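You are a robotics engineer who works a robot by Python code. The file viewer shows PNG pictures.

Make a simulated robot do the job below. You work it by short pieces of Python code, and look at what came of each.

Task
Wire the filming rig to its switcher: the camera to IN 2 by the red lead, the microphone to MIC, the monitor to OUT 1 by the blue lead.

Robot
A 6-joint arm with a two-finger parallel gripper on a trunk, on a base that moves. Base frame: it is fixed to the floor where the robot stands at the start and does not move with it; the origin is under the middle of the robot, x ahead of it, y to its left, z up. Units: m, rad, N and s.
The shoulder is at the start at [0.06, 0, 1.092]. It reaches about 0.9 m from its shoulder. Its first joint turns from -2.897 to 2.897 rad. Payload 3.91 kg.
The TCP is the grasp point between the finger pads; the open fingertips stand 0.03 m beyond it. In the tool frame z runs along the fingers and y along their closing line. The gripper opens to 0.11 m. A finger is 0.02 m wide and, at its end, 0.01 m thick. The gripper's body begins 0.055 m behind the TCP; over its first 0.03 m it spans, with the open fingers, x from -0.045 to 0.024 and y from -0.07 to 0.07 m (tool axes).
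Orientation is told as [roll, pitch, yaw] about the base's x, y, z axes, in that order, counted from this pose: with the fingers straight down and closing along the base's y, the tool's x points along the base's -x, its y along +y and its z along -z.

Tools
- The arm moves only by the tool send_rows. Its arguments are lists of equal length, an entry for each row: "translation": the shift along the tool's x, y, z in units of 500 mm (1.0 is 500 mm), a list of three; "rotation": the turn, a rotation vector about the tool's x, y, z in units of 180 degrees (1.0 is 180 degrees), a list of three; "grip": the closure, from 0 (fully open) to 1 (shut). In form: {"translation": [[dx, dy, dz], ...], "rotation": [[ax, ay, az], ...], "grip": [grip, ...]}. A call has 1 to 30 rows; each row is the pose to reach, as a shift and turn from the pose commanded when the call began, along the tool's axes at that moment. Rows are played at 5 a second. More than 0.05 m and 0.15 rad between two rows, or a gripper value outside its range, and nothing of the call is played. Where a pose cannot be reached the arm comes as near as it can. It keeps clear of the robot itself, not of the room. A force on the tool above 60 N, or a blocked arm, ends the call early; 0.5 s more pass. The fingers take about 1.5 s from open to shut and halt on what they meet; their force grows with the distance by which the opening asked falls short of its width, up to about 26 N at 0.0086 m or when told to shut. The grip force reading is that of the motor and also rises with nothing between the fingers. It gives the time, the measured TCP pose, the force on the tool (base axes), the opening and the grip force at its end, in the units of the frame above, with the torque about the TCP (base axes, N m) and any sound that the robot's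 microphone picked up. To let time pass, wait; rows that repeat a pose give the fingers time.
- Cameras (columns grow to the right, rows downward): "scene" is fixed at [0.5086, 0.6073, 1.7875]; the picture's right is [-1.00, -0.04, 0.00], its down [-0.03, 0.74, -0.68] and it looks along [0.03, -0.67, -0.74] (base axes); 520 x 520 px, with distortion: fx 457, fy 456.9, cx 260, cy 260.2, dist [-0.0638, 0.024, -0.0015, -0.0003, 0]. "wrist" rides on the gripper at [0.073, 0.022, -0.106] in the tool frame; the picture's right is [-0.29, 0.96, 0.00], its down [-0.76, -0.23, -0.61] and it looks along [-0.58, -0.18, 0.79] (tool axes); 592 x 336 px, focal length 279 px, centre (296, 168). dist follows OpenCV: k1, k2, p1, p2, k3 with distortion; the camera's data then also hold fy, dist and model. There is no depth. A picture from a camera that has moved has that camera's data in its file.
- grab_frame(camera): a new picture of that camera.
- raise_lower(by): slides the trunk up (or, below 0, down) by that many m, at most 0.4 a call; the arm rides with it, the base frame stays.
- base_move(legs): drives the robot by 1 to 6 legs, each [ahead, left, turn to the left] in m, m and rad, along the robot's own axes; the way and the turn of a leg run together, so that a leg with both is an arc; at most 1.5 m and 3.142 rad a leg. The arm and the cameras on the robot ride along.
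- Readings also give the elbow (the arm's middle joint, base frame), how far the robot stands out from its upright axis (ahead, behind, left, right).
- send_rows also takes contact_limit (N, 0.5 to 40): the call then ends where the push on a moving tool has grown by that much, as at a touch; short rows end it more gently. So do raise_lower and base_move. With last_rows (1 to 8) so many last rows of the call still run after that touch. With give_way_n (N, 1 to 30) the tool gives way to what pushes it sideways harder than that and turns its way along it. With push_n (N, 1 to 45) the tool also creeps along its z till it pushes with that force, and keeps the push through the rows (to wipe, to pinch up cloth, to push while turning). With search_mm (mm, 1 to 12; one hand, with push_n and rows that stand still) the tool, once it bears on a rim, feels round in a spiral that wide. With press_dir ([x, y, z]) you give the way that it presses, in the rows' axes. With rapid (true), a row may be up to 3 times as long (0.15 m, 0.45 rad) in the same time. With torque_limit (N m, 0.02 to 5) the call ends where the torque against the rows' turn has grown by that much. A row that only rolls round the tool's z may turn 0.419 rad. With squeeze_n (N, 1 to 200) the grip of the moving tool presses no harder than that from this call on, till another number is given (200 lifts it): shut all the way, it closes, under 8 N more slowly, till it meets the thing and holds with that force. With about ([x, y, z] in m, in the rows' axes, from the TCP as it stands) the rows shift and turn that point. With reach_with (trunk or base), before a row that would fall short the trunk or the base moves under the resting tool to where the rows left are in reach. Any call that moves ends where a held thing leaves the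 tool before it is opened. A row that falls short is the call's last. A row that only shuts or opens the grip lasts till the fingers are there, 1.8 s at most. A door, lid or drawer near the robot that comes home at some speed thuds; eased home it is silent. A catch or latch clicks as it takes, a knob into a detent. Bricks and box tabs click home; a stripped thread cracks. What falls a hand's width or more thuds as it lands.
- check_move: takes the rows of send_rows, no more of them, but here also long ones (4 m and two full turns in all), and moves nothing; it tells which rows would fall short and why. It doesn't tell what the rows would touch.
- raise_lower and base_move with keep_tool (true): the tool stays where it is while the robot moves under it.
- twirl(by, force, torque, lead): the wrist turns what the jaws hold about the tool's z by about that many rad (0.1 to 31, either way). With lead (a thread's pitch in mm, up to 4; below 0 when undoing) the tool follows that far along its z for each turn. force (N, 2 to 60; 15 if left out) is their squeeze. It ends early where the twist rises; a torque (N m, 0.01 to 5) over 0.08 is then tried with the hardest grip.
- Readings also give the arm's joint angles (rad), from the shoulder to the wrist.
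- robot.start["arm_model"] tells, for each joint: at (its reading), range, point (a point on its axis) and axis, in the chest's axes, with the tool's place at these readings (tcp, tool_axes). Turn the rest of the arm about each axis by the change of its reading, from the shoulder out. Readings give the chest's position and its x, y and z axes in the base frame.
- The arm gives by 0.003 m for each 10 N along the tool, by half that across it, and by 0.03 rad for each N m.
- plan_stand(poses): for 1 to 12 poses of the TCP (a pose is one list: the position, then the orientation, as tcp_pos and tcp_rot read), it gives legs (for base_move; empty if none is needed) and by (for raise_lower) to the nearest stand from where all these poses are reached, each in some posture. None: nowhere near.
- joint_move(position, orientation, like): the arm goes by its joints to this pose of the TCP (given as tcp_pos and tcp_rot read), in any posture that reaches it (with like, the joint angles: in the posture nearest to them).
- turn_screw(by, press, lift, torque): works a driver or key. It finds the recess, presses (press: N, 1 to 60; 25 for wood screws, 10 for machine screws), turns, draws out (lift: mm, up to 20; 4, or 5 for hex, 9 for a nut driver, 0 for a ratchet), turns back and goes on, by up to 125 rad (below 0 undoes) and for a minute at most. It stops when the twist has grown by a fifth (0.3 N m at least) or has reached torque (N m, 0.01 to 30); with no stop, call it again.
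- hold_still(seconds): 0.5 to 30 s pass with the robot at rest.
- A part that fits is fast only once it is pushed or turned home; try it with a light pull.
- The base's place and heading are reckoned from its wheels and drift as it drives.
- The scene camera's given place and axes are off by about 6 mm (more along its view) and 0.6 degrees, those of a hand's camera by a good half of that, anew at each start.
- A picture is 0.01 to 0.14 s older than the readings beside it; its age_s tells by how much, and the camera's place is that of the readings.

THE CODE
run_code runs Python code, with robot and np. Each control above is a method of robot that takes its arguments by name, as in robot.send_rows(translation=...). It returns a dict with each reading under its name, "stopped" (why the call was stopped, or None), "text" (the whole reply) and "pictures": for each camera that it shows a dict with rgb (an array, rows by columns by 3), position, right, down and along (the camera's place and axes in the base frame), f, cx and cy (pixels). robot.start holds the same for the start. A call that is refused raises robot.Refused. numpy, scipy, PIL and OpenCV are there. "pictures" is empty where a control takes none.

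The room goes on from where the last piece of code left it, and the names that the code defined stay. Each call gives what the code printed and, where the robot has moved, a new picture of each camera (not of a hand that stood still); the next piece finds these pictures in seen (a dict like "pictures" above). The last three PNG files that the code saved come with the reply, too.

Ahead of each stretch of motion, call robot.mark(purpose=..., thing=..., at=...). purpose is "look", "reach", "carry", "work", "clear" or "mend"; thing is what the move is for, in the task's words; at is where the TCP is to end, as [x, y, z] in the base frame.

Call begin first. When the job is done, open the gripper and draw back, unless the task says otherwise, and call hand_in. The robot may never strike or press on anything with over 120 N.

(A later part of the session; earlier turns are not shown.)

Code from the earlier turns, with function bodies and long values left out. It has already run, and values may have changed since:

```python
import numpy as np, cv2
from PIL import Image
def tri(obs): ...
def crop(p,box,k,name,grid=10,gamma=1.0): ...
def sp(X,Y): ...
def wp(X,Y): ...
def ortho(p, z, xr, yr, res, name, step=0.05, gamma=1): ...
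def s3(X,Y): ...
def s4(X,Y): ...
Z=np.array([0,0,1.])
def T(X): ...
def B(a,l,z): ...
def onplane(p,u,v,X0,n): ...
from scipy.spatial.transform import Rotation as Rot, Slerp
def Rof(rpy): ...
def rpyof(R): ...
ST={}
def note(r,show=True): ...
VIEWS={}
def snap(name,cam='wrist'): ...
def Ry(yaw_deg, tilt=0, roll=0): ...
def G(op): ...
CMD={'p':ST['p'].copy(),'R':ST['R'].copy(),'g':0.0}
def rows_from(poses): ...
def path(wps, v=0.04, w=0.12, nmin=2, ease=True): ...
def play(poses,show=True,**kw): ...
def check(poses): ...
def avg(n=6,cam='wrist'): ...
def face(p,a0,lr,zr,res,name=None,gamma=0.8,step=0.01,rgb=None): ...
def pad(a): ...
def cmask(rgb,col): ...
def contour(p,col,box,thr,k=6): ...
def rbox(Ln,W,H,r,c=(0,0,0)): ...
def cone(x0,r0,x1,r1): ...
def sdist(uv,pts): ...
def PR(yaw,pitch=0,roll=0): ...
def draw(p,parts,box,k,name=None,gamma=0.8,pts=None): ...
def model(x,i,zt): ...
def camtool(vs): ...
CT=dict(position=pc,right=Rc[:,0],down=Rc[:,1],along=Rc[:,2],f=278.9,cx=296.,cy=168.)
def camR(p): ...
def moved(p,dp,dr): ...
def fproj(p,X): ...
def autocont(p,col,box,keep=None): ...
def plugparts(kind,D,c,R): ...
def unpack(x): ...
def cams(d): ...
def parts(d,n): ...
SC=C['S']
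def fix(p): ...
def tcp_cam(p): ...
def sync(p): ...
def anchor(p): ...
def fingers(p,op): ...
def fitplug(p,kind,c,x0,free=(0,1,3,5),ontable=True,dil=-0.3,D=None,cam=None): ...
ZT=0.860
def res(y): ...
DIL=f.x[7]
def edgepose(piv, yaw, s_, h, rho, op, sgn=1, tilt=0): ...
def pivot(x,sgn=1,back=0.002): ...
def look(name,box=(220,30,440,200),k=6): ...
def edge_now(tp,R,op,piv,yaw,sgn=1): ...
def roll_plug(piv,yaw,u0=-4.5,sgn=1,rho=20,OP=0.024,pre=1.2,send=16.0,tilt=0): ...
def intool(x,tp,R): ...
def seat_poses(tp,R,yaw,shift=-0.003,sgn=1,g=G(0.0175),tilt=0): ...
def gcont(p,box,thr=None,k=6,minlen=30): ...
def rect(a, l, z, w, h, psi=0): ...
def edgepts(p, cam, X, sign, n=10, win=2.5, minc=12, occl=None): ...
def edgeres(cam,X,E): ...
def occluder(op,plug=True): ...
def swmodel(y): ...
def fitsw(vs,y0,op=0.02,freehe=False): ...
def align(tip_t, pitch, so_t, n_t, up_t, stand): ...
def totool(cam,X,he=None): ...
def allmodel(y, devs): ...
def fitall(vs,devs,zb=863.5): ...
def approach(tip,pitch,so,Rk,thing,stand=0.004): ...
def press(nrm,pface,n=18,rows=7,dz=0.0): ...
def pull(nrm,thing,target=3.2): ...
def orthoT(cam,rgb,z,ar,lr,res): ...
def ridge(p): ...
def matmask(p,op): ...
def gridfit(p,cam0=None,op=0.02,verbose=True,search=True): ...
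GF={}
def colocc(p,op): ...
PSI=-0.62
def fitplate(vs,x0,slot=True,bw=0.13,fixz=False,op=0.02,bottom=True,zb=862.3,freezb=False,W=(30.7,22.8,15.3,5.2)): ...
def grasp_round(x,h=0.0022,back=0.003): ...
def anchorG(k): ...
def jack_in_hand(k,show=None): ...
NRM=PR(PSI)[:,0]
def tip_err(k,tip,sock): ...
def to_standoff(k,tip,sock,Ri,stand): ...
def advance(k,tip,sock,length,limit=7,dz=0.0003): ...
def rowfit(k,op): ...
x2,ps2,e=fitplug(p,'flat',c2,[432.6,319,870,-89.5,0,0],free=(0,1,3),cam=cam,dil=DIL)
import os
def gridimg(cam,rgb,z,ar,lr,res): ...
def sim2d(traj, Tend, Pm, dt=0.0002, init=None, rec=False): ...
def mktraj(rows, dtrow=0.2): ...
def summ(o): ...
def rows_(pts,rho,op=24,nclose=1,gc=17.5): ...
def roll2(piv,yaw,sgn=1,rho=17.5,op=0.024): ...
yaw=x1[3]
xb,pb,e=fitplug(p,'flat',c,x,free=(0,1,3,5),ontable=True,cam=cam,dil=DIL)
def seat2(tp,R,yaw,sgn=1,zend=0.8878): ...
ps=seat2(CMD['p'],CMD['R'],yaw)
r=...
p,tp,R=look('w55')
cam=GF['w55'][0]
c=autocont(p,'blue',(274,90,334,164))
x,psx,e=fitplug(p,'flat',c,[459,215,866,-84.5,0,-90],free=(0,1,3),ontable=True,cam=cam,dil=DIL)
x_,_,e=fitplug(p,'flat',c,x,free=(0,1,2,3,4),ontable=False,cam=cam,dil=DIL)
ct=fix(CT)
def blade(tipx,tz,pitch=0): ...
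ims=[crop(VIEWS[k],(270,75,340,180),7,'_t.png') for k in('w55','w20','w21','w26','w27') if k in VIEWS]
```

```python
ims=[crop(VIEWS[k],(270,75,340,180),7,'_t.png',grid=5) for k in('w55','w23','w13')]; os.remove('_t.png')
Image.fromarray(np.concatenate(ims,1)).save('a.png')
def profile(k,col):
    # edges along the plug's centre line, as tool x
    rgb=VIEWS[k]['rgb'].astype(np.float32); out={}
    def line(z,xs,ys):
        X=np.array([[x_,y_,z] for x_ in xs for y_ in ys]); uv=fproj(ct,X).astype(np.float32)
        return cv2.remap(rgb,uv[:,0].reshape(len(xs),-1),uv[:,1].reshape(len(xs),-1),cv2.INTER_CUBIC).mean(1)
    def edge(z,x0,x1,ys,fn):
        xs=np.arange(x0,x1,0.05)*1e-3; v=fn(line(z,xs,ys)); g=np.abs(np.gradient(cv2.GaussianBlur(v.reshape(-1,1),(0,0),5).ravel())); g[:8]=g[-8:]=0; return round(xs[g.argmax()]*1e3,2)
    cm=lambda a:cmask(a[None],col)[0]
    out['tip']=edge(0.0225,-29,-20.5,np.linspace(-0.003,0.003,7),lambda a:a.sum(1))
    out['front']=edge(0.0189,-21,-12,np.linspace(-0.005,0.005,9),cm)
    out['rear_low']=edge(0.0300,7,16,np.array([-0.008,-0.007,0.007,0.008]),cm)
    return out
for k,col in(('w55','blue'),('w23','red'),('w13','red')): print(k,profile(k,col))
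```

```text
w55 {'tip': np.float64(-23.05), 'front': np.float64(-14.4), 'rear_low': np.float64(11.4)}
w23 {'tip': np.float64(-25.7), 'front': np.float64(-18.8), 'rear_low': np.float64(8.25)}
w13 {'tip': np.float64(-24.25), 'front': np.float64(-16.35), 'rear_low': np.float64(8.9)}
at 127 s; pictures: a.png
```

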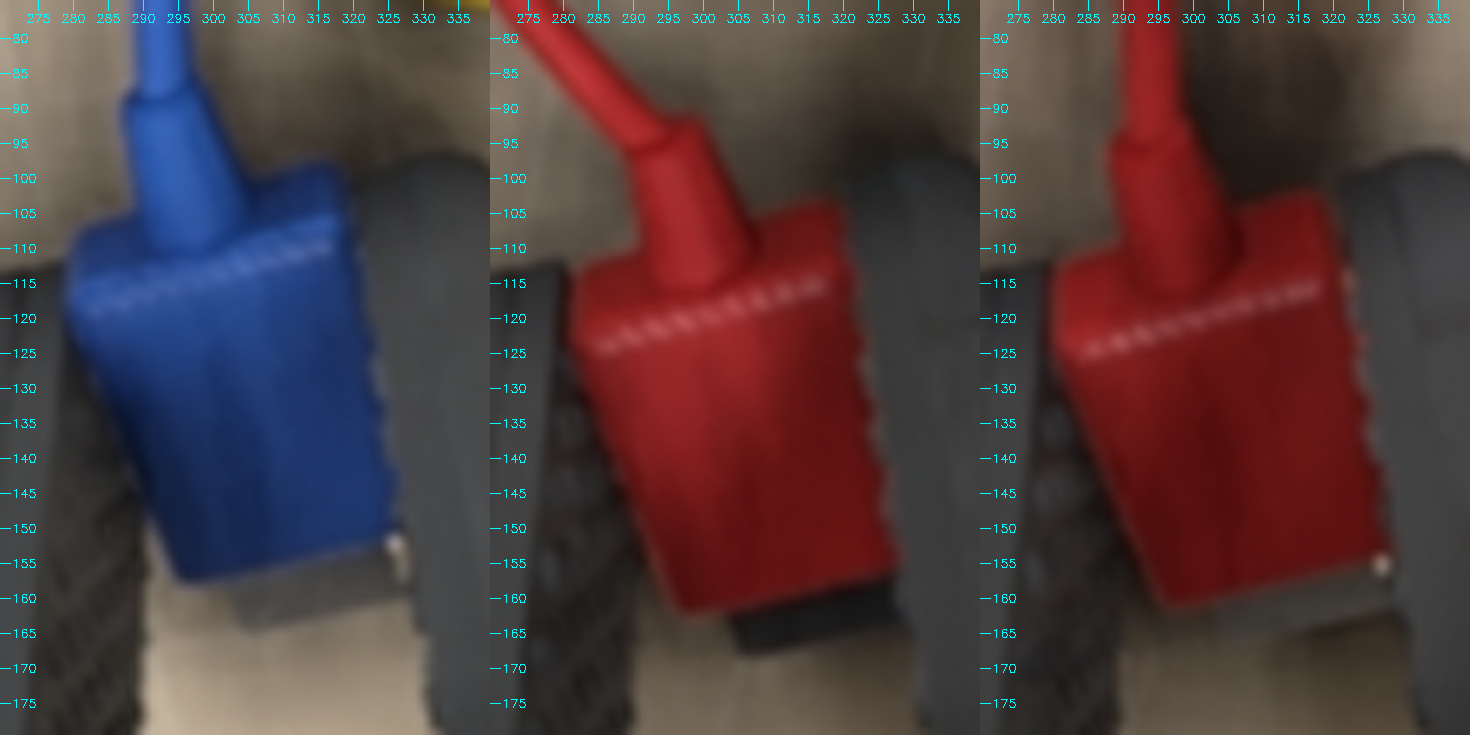

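```python
tipB=np.array([-0.023,0,0.0247]); Ri=Ry(PSI); sock=B(0.6554,0.2414,0.9038)
anchorG('w55')
ph=sock-NRM*0.014-Ri@tipB
robot.mark(purpose='carry',thing='blue lead to OUT 1',at=ph.tolist())
ps=path([(B(0.462,0.216,0.925),Ry(-78),1.0),(B(0.510,0.218,0.968),Ry(-50),1.0),(B(0.580,0.234,0.955),Ry(-14),1.0),(ph,Ri,1.0)],v=0.03,w=0.13)
print(len(ps)); check(ps)
r=play(ps)
p,tp,R=look('w56',box=(130,20,520,230),k=3); GF['w56']=gridfit(p)
S=rowfit('w56',0.02); tip_err('w56',tipB,S[4])
```

```text
13
every row is in reach
t 130.4 T [0.616  0.2385 0.9269] rot [ 0.005 -0.002 -0.586] F [-0.3  0.4  0.1] Tq [-0.01  0.01 -0.01] open 0.0201 gf 24.4 stopped None
   joint angles: [0.005, 0.66, 0.0, 1.386, 0.005, 1.094, -0.002] | joints allow a turn about the tool's z of: [2.967, -2.967]
cam tcp [0.6153 0.2395 0.9272] [ 0.006  -0.001  -0.5853] cmd [0.6184 0.2418 0.9285] [ 0.      0.     -0.5781]
n 89 med 0.18 tcp [616.6 239.3 927.6] d [ 1.3 -0.2  0.3] drot [1.8 0.9 1.4] sd [0.2 0.2 0.1 1.  0.6 0.3]
[ 6.5732e+02  4.0511e+02  9.0389e+02 -6.6000e-01  5.4290e+01] [array([656.7, 350.8, 903.9]), array([655.5, 242.2, 903.9])]
tip rel socket (along,left,up) mm [-15.82  -3.31  -1.02]
at 130 s; pictures: scene, wrist, a.png
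```

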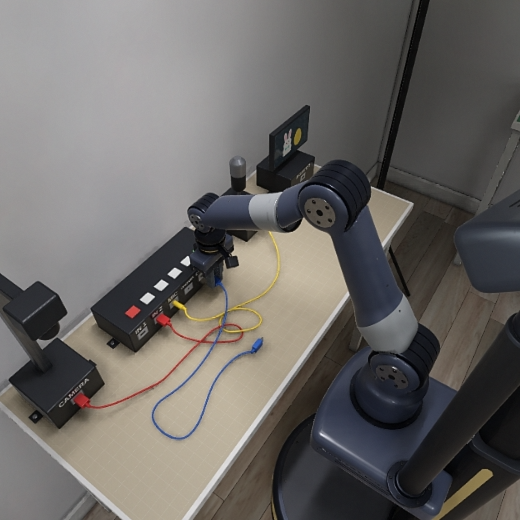

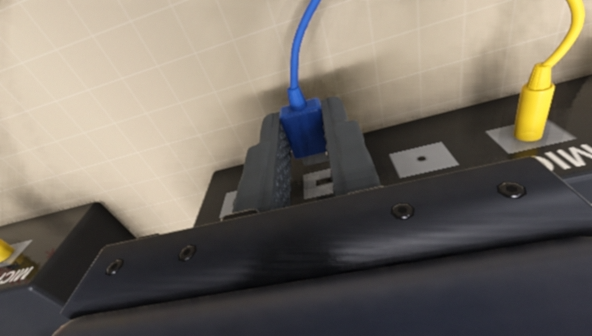

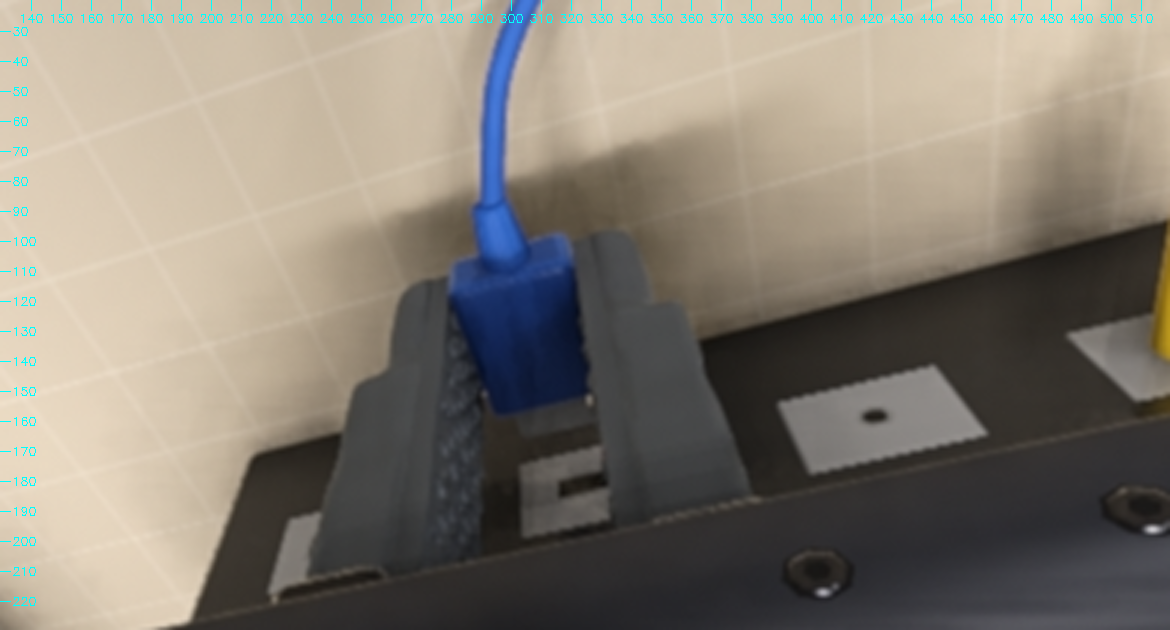

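```python
sc0=dict(SC,rgb=VIEWS['S']['rgb'] if isinstance(VIEWS['S'],dict) else VIEWS['S'])
ims=[face(sc0,0.656,(0.14,0.50),(0.86,0.945),0.0003,gamma=0.6,step=0.02)]
for k in('w0','w1','w2','w14'):
    ims.append(face(dict(fix(VIEWS[k]),rgb=VIEWS[k]['rgb']),0.656,(0.14,0.50),(0.86,0.945),0.0003,gamma=0.6,step=0.02))
Image.fromarray(np.concatenate(ims,0)).save('b.png')
cam=GF['w56'][0]; s_=T(S[4])
draw(dict(cam,rgb=p['rgb']),[rect(*s_,0.0307,0.0228,PSI),rect(*s_,0.0153,0.0053,PSI)],np.array((285,145,355,210)),14,'a.png'); os.remove('_t.png')
y,sd,_,_=fitplate(['w56'],s_*1e3,slot=True,bottom=False,fixz=True); print(y.round(2),sd.round(2))
```

```text
[655.16 242.39 903.99 862.3 ] [0.27 0.1  0.3  0.05]
at 130 s; pictures: b.png, a.png
```

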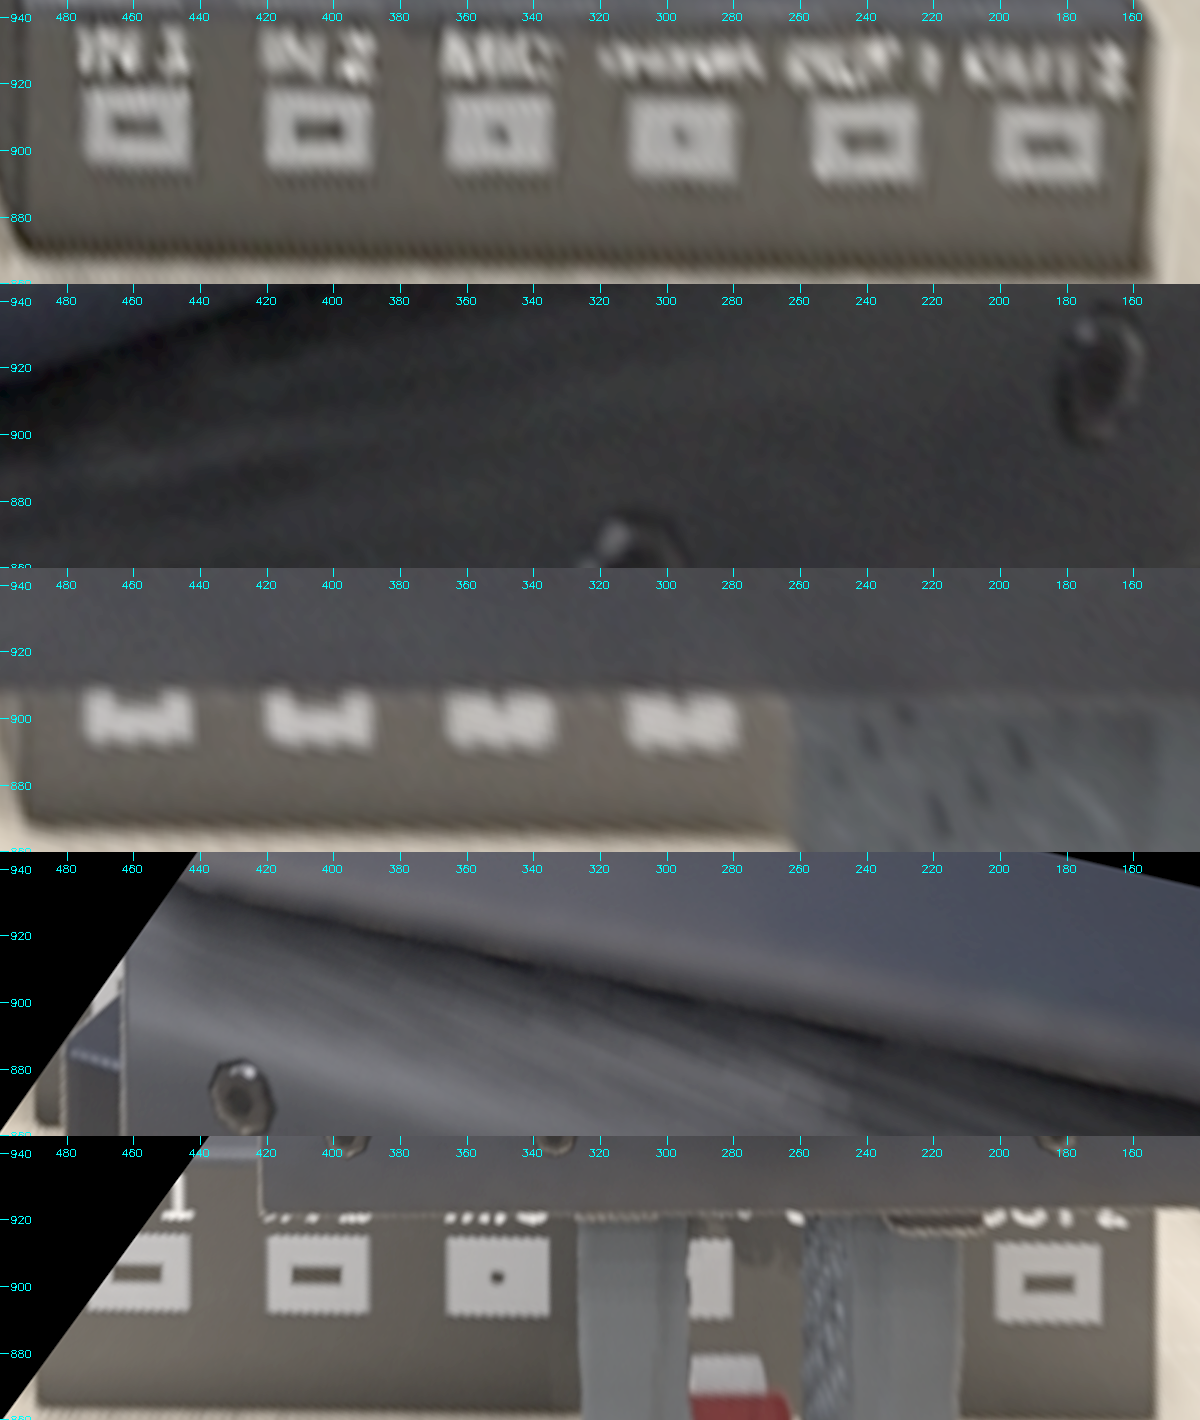

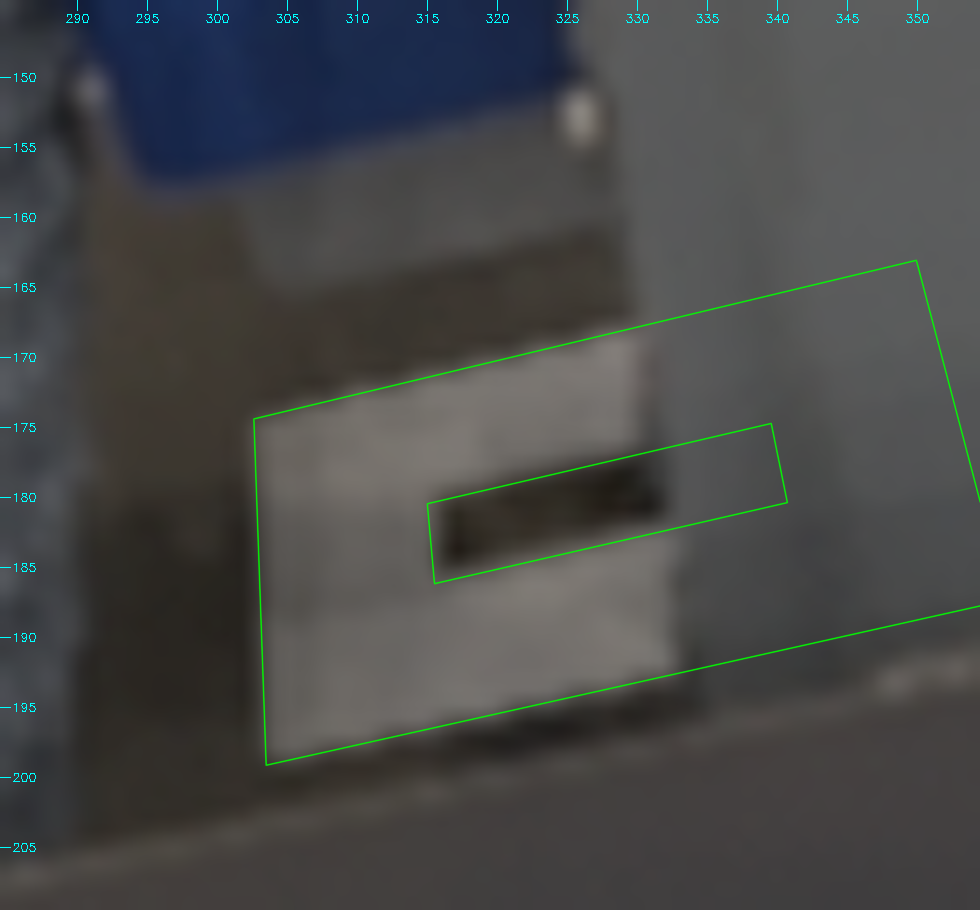

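```python
sock=(S[4]+B(*y[:3]*1e-3))/2; sock[2]=0.9039
r=to_standoff('w56',tipB,sock,Ri,0.004)
p,tp,R=look('w57',box=(270,90,380,210),k=8); GF['w57']=gridfit(p)
S=rowfit('w57',0.02); tip_err('w57',tipB,S[4]); tip_err('w57',tipB,sock); print(np.degrees(Rot.from_matrix(Ri.T@GF['w57'][2]).as_rotvec()).round(2))
```

```text
t 131.4 T [0.6268 0.2424 0.927 ] rot [ 0.004  0.    -0.577] F [-0.3 -0.2  0.1] Tq [ 0.01 -0.    0.01] open 0.0201 gf 24.2 stopped None
   joint angles: [-0.005, 0.684, 0.0, 1.34, 0.005, 1.115, 0.002] | joints allow a turn about the tool's z of: [2.967, -2.967]
cam tcp [0.6263 0.2452 0.9282] [ 0.0051  0.0006 -0.5762] cmd [0.6283 0.2426 0.9286] [ 0.      0.     -0.5781]
n 74 med 0.16 tcp [627.9 244.2 927.5] d [ 1.6 -1.  -0.8] drot [-1.7  2.8 -0.6] sd [0.2 0.2 0.1 1.1 0.9 0.4]
[ 6.5677e+02  4.0369e+02  9.0379e+02 -5.8000e-01  5.3840e+01] [array([656.2, 349.9, 903.8]), array([655.1, 242.2, 903.8])]
tip rel socket (along,left,up) mm [-4.3   1.83 -1.09]
tip rel socket (along,left,up) mm [-4.46  1.69 -1.2 ]
[-0.19  0.2  -0.07]
at 131 s; pictures: scene, wrist, a.png
```

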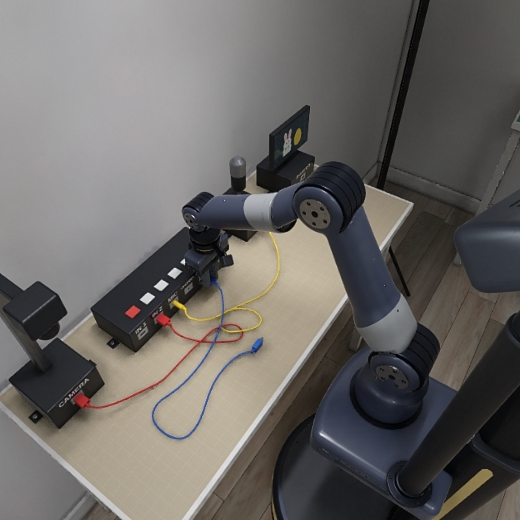

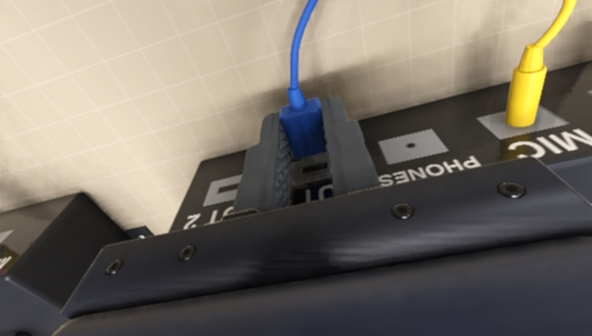

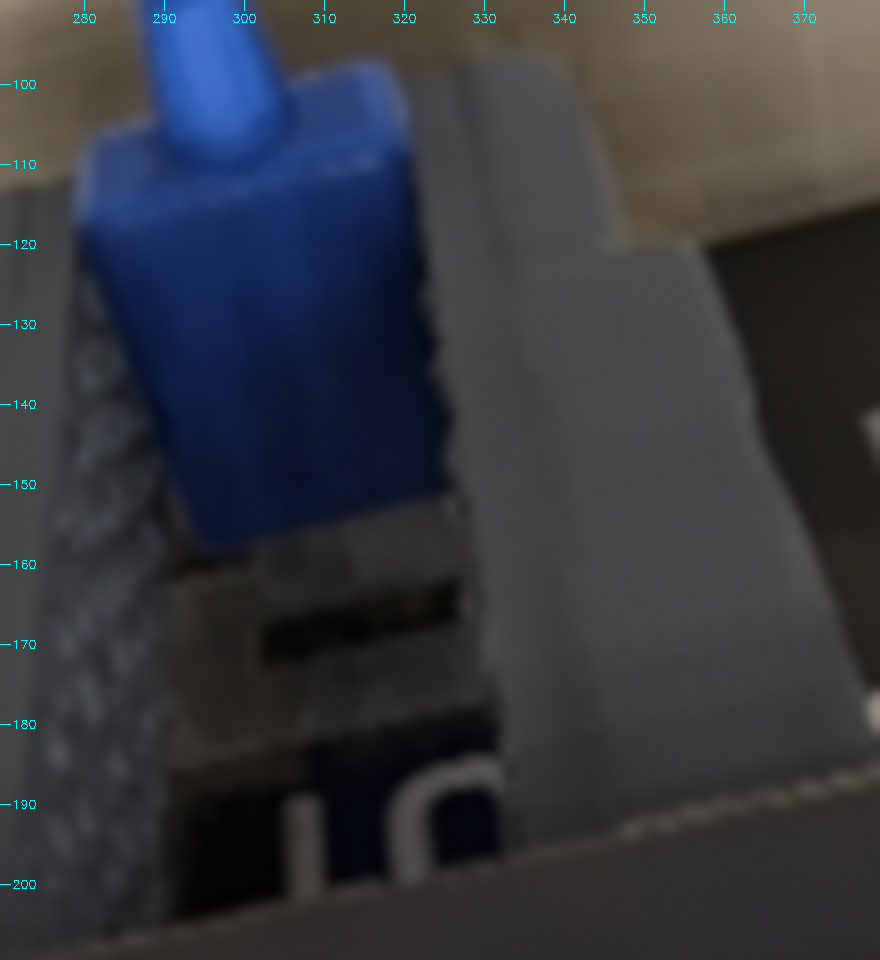

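```python
sock=(sock+S[4])/2
e=tip_err('w57',tipB,sock); p0=CMD['p'].copy(); corr=PR(PSI)@[0.0024,-e[1]*1.15,-e[2]+0.0002]
r=play([(p0+corr*u,CMD['R'],1.0) for u in(0.6,1)])
p,tp,R=look('w58',box=(270,90,380,210),k=8); GF['w58']=gridfit(p)
S=rowfit('w58',0.02); tip_err('w58',tipB,S[4]); tip_err('w58',tipB,sock); print(np.degrees(Rot.from_matrix(Ri.T@GF['w58'][2]).as_rotvec()).round(2))
```

```text
tip rel socket (along,left,up) mm [-4.38  1.76 -1.14]
t 132.1 T [0.6298 0.2416 0.9296] rot [ 0.006 -0.002 -0.577] F [-1.   0.2  2.1] Tq [ 0.03 -0.03 -0.03] open 0.0201 gf 23.9 stopped None
   joint angles: [0.0, 0.689, 0.0, 1.328, 0.005, 1.122, -0.005] | joints allow a turn about the tool's z of: [2.967, -2.967]
cam tcp [0.6299 0.2409 0.9289] [ 0.0061  0.0008 -0.5775] cmd [0.6307 0.2406 0.9299] [ 0.      0.     -0.5781]
n 73 med 0.16 tcp [630.9 241.8 928.6] d [ 1.   0.9 -0.3] drot [-4.2  2.2  0.4] sd [0.2 0.2 0.1 1.2 0.8 0.4]
[ 6.5665e+02  4.0350e+02  9.0379e+02 -5.4000e-01  5.3740e+01] [array([656.1, 349.8, 903.8]), array([655.1, 242.3, 903.8])]
tip rel socket (along,left,up) mm [-1.35 -0.62  0.03]
tip rel socket (along,left,up) mm [-1.43 -0.6  -0.02]
[-0.1   0.17 -0.05]
at 132 s; pictures: scene, wrist, a.png
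```

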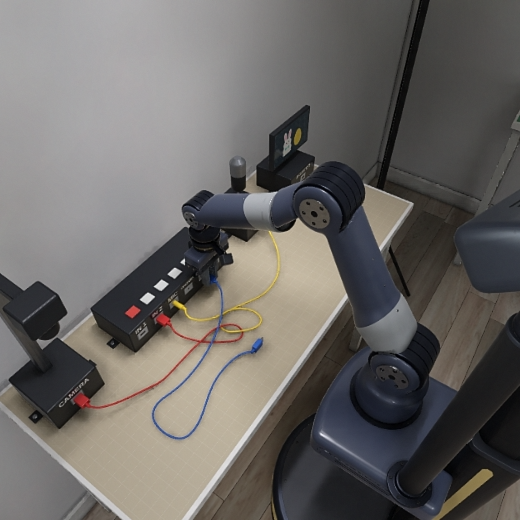

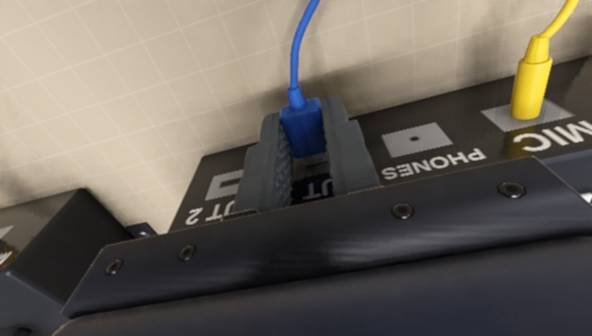

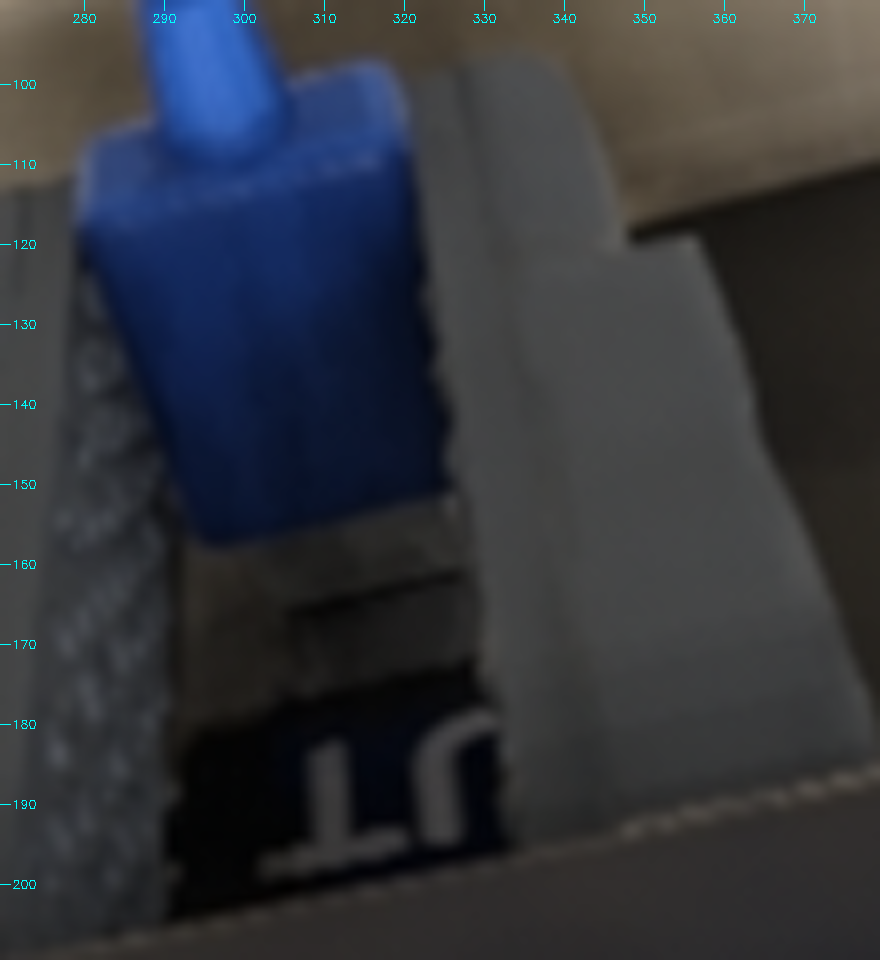

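```python
robot.mark(purpose='work',thing='blue lead into OUT 1',at=(sock+NRM*0.008-Ri@tipB).tolist())
r,depth,pface=advance('w58',tipB,sock,0.008,dz=0.0004)
p,tp,R=look('w59',box=(270,90,380,210),k=8); GF['w59']=gridfit(p); tip_err('w59',tipB,sock)
```

```text
tip rel socket (along,left,up) mm [-1.43 -0.6  -0.02]
t 134.1 T [0.6338 0.2417 0.9282] rot [ 0.003  0.006 -0.578] F [-0.5  0.5 -2.1] Tq [ 0.02  0.05 -0.01] open 0.0201 gf 24.4 stopped stopped in row 8: the force on the tool changed by as much as was asked; the commanded pose now lies on the row's line, as far along as the tool got
   joint angles: [-0.002, 0.702, 0.0, 1.304, 0.005, 1.141, -0.003] | joints allow a turn about the tool's z of: [2.967, -2.967] | stopped in row 8: the force on the tool changed by as much as was asked; the commanded pose now lies on the row's line, as far along as the tool got
depth 2.6
cam tcp [0.6336 0.2427 0.93  ] [ 0.0045  0.0076 -0.575 ] cmd [0.6338 0.2417 0.9282] [ 0.003  0.006 -0.578]
n 66 med 0.19 tcp [635.  242.6 929.8] d [ 1.4 -0.1 -0.2] drot [ 1.2  3.7 -0.5] sd [0.2 0.2 0.1 1.4 0.7 0.4]
tip rel socket (along,left,up) mm [2.46 0.28 1.04]
at 134 s; pictures: scene, wrist, a.png
```

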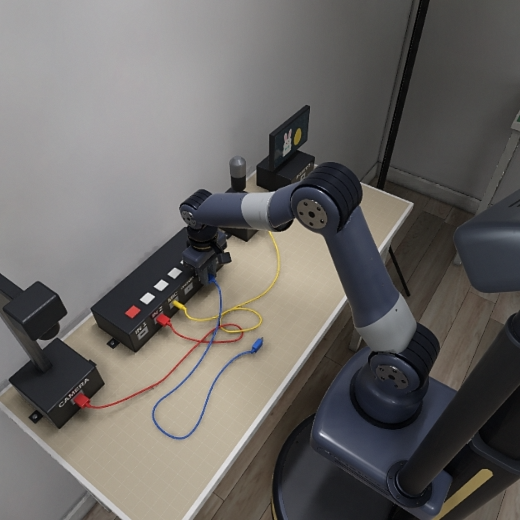

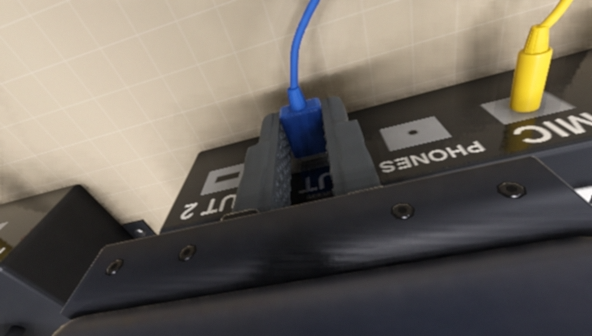

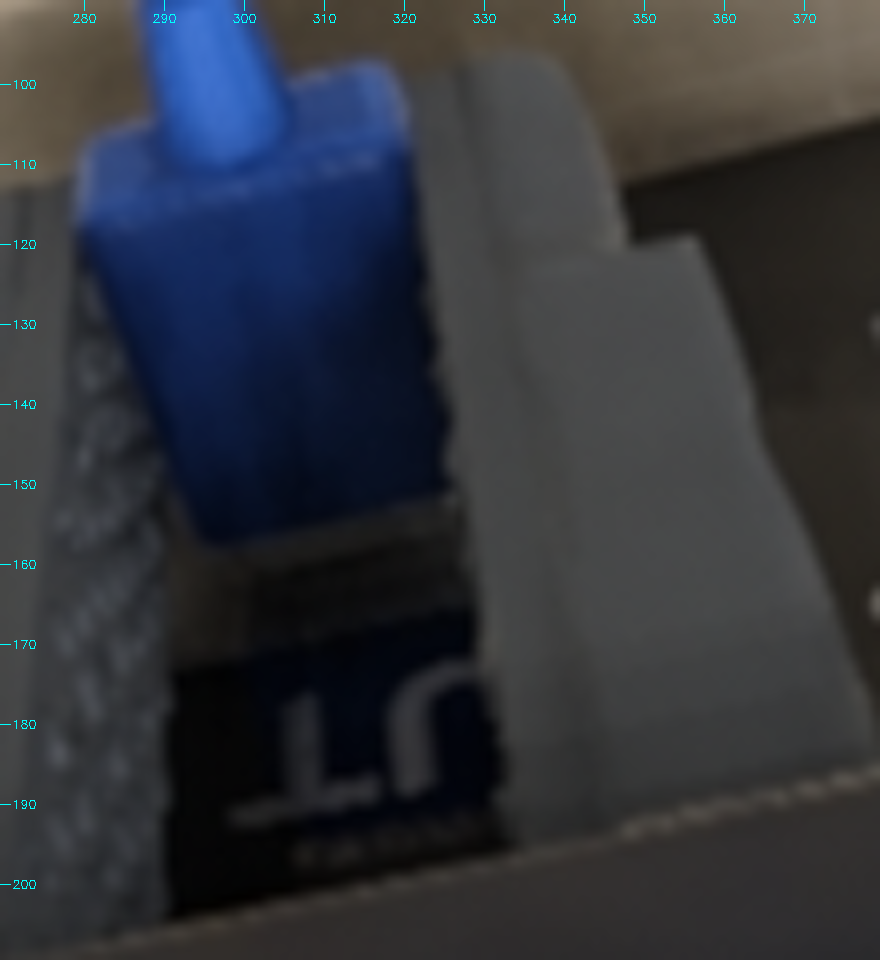

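```python
r=press(NRM,pface,dz=-0.0004)
p,tp,R=look('w60',box=(270,90,380,210),k=8); GF['w60']=gridfit(p); tip_err('w60',tipB,sock)
```

```text
t 135.7 T [0.6394 0.2418 0.9291] rot [-0.003  0.021 -0.578] F [-18.5   0.2   0.7] Tq [0.   0.35 0.03] open 0.0201 gf 24.1 stopped None
   mean force: [-9.67, 6.1, 1.36] | joint angles: [-0.005, 0.726, 0.0, 1.265, -0.003, 1.173, 0.003] | joints allow a turn about the tool's z of: [2.967, -2.967] | heard: snap
depth 8.2
cam tcp [0.6394 0.2418 0.9308] [-0.0034  0.0211 -0.5759] cmd [0.6394 0.2418 0.9291] [-0.003  0.021 -0.578]
n 62 med 0.1 tcp [639.5 241.7 929.9] d [ 0.  -0.2 -0.8] drot [ 7.4 -1.7  2.4] sd [0.2 0.2 0.1 1.1 0.8 0.4]
tip rel socket (along,left,up) mm [ 6.79 -0.55  0.94]
at 136 s; pictures: scene, wrist, a.png
```

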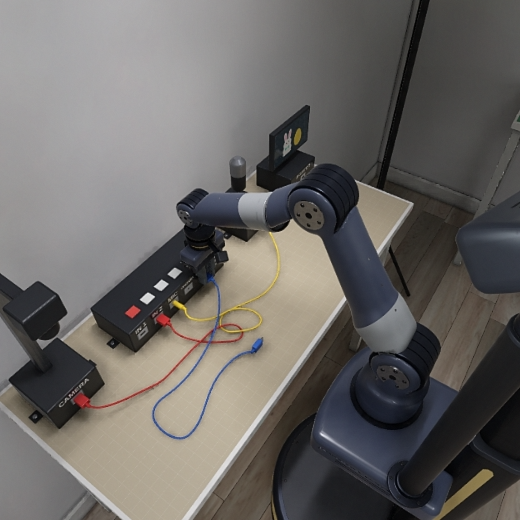

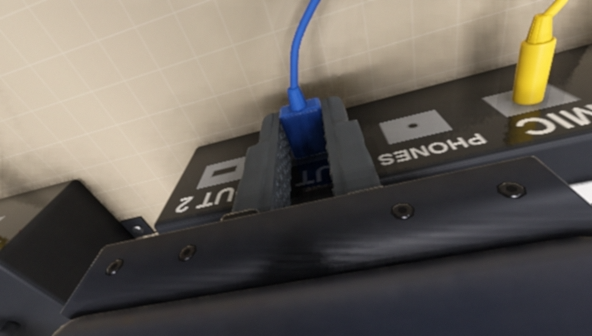

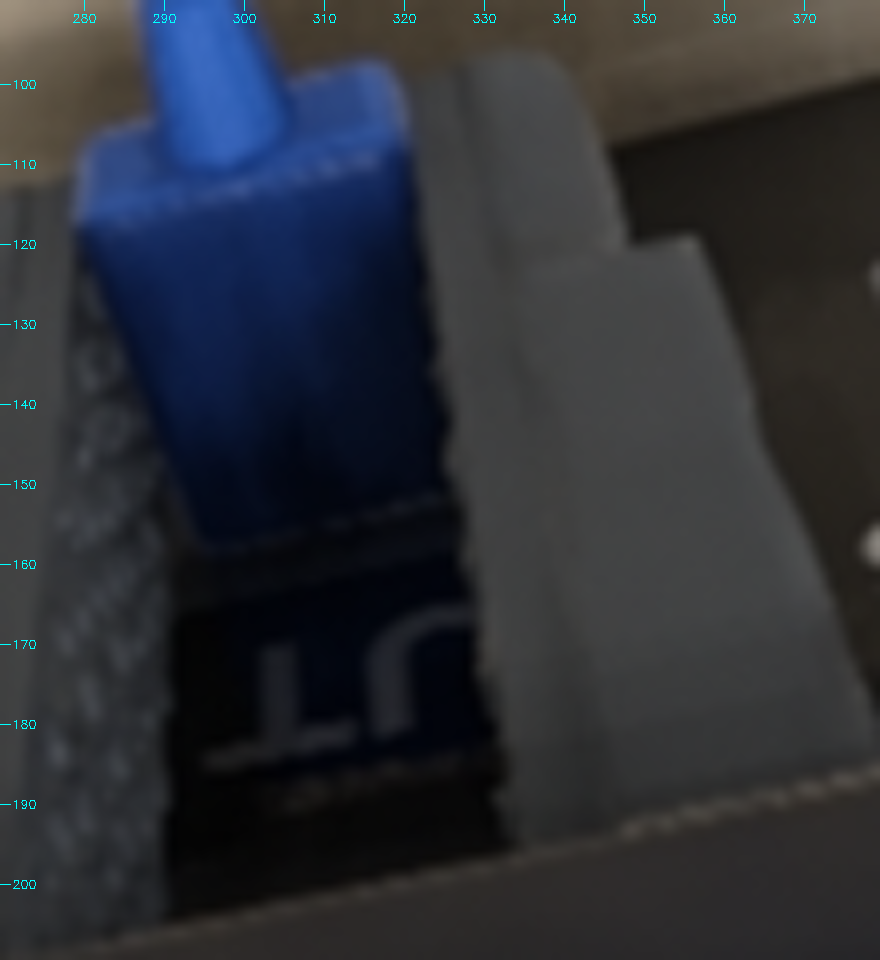

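```python
f1=pull(NRM,'blue lead in OUT 1',3.0)
p,tp,R=look('w61',box=(270,90,380,210),k=8); GF['w61']=gridfit(p); tip_err('w61',tipB,sock)
sc=dict(SC,rgb=avg(6,'scene'))
Image.fromarray(gridimg(sc,sc['rgb'],ZT+0.002,(0.32,0.70),(0.0,0.70),0.0006)).save('b.png')
```

```text
t 136.4 T [0.639  0.2418 0.9287] rot [-0.002  0.003 -0.578] F [-0.9 -0.1  1. ] Tq [ 0.02 -0.01  0.03] open 0.0201 gf 24.8 stopped None
   joint angles: [-0.005, 0.712, 0.0, 1.288, -0.003, 1.143, 0.003] | joints allow a turn about the tool's z of: [2.967, -2.967]
pull -0.9 moved -0.4
t 136.9 T [0.6388 0.2418 0.9286] rot [-0.004  0.    -0.577] F [ 5.8  1.1 -2.3] Tq [ 0.02 -0.09  0.04] open 0.0201 gf 23.6 stopped None
   joint angles: [-0.005, 0.707, 0.0, 1.295, -0.003, 1.136, 0.002] | joints allow a turn about the tool's z of: [2.967, -2.967]
pull 5.8 moved -0.6
cam tcp [0.638  0.2437 0.93  ] [-0.0016 -0.0009 -0.5776] cmd [0.63   0.2419 0.9291] [-0.003  0.021 -0.578]
n 61 med 0.1 tcp [638.9 241.6 929.6] d [ 1.  -2.1 -0.4] drot [ 6.6 -2.   4.6] sd [0.2 0.2 0.1 1.1 0.8 0.4]
tip rel socket (along,left,up) mm [ 6.79 -0.58  1.1 ]
at 137 s; pictures: scene, wrist, a.png, b.png
```

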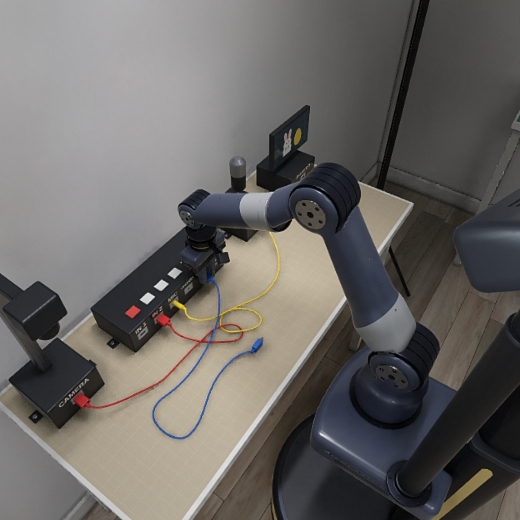

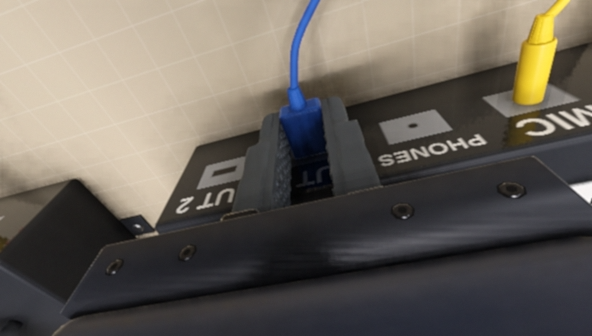

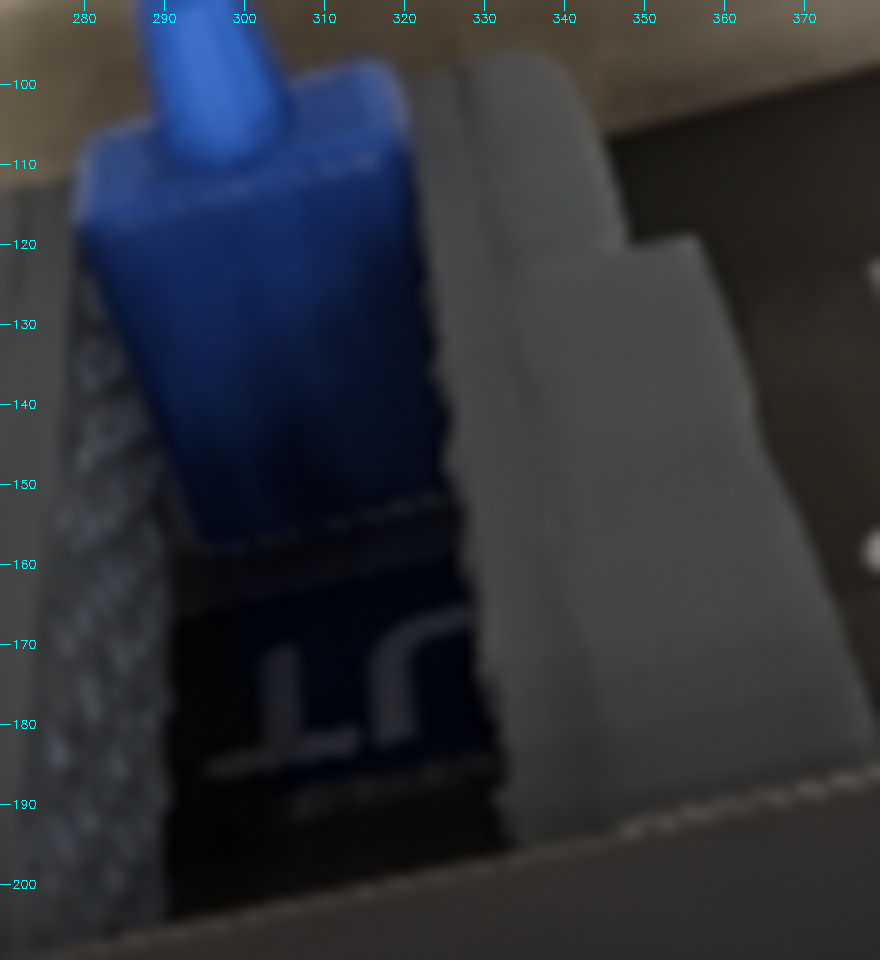

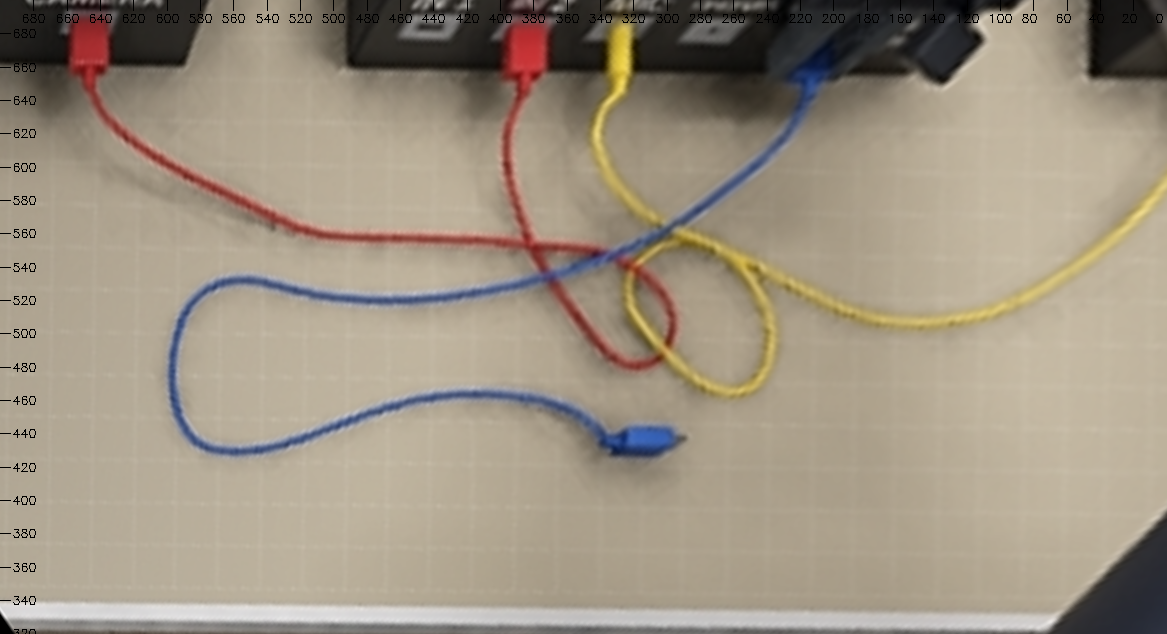

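```python
robot.mark(purpose='clear',thing='blue lead in OUT 1',at=(ST['p']+Z*0.03).tolist())
r=play([(CMD['p']+NRM*0.0012,CMD['R'],G(0.036))])
p,tp,R=look('w62',box=(250,70,400,210),k=6); GF['w62']=gridfit(p,op=0.036); anchorG('w62')
piv=pivot(x2,-1,back=0.004); hov=edgepose(piv,x2[3],-5.5,25,17.5,0.024,-1)
p0=CMD['p'].copy()
ps=path([(p0+Z*0.03-NRM*0.006,CMD['R'],G(0.036)),(B(0.56,0.28,0.985),Ry(-38,0,-5),G(0.030)),(hov[0]+B(0.012,0,0.035),Ry(-82,0,-15),G(0.024)),hov],v=0.03,w=0.13)
print(len(ps)); check(ps)
for q in ps: print((T(q[0])*1e3).round(0),end=' ')
```

```text
t 137.6 T [0.6379 0.2421 0.9302] rot [-0.004 -0.002 -0.577] F [0.3 0.1 0.6] Tq [-0.01 -0.01  0.02] open 0.0362 gf 0.0 stopped None
   joint angles: [-0.005, 0.705, 0.0, 1.3, -0.003, 1.134, 0.002] | joints allow a turn about the tool's z of: [2.967, -2.967]
cam tcp [0.6358 0.2422 0.9299] [-0.0023 -0.0017 -0.5768] cmd [0.6312 0.2419 0.9291] [-0.003  0.021 -0.578]
n 63 med 0.14 tcp [637.9 242.5 928.8] d [ 2.   0.3 -1. ] drot [-3.   1.2  0.9] sd [0.2 0.2 0.1 1.3 0.9 0.5]
15
every row is in reach
[636. 243. 941.] [631. 243. 960.] [621. 246. 969.] [607. 253. 976.] [591. 263. 981.] [574. 272. 984.] [559. 281. 985.] [543. 289. 984.] [526. 298. 980.] [509. 308. 974.] [492. 316. 965.] [477. 321. 955.] [465. 323. 943.] [457. 323. 922.] [454. 323. 910.]
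at 138 s; pictures: scene, wrist, a.png
```

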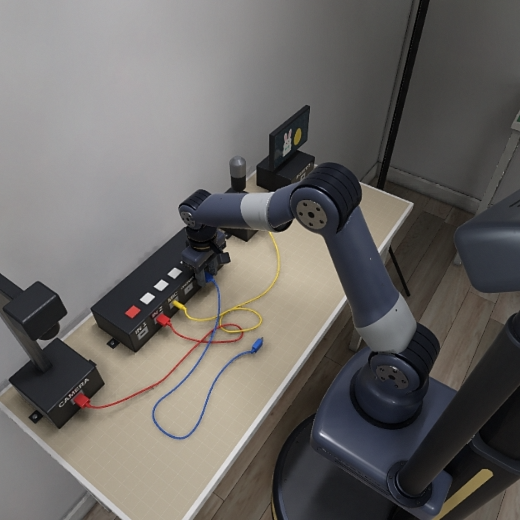

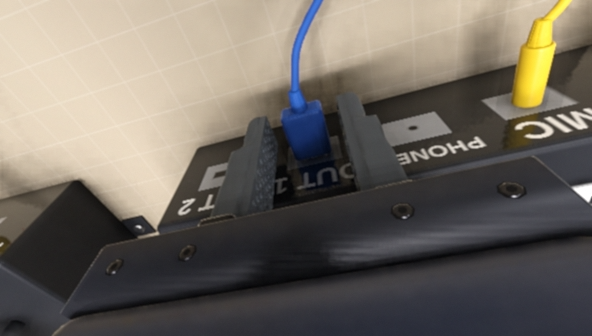

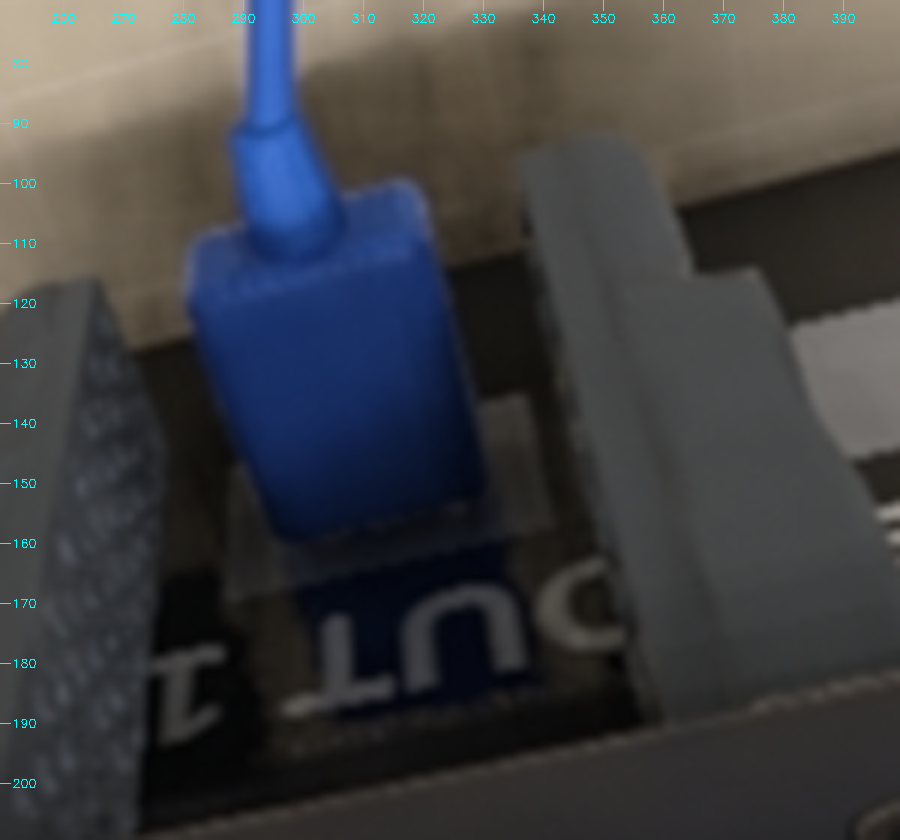

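```python
hov=edgepose(piv,x2[3],-5.5,26.5,17.5,0.024,-1)
ps=path([(p0+Z*0.03-NRM*0.006,CMD['R'],G(0.036)),(B(0.56,0.28,0.985),Ry(-38,0,-5),G(0.030)),(hov[0]+B(0.012,0,0.035),Ry(-82,0,-15),G(0.024)),hov],v=0.03,w=0.13)
robot.mark(purpose='reach',thing='blue lead, second plug, top edge',at=hov[0].tolist())
r=play(ps)
p,tp,R=look('w63'); GF['w63']=gridfit(p,op=0.024); cam=GF['w63'][0]
```

```text
t 141.2 T [0.453  0.3223 0.9123] rot [-0.305  0.004 -2.157] F [0.6 0.2 0.2] Tq [ 0.    0.01 -0.02] open 0.024 gf 0.1 stopped None
   joint angles: [-0.201, 0.496, 0.0, 1.749, 0.07, 1.197, 1.738] | joints allow a turn about the tool's z of: [1.222, -4.712]
cam tcp [0.4535 0.323  0.9123] [-0.3058  0.0056 -2.1541] cmd [0.454  0.3226 0.9114] [-0.3054  0.     -2.1537]
n 34 med 0.1 tcp [453.7 321.5 913.3] d [ 0.2 -1.5  1. ] drot [-2.6 -4.6  1.9] sd [0.3 0.3 0.2 1.6 1.3 0.5]
at 141 s; pictures: scene, wrist, a.png
```

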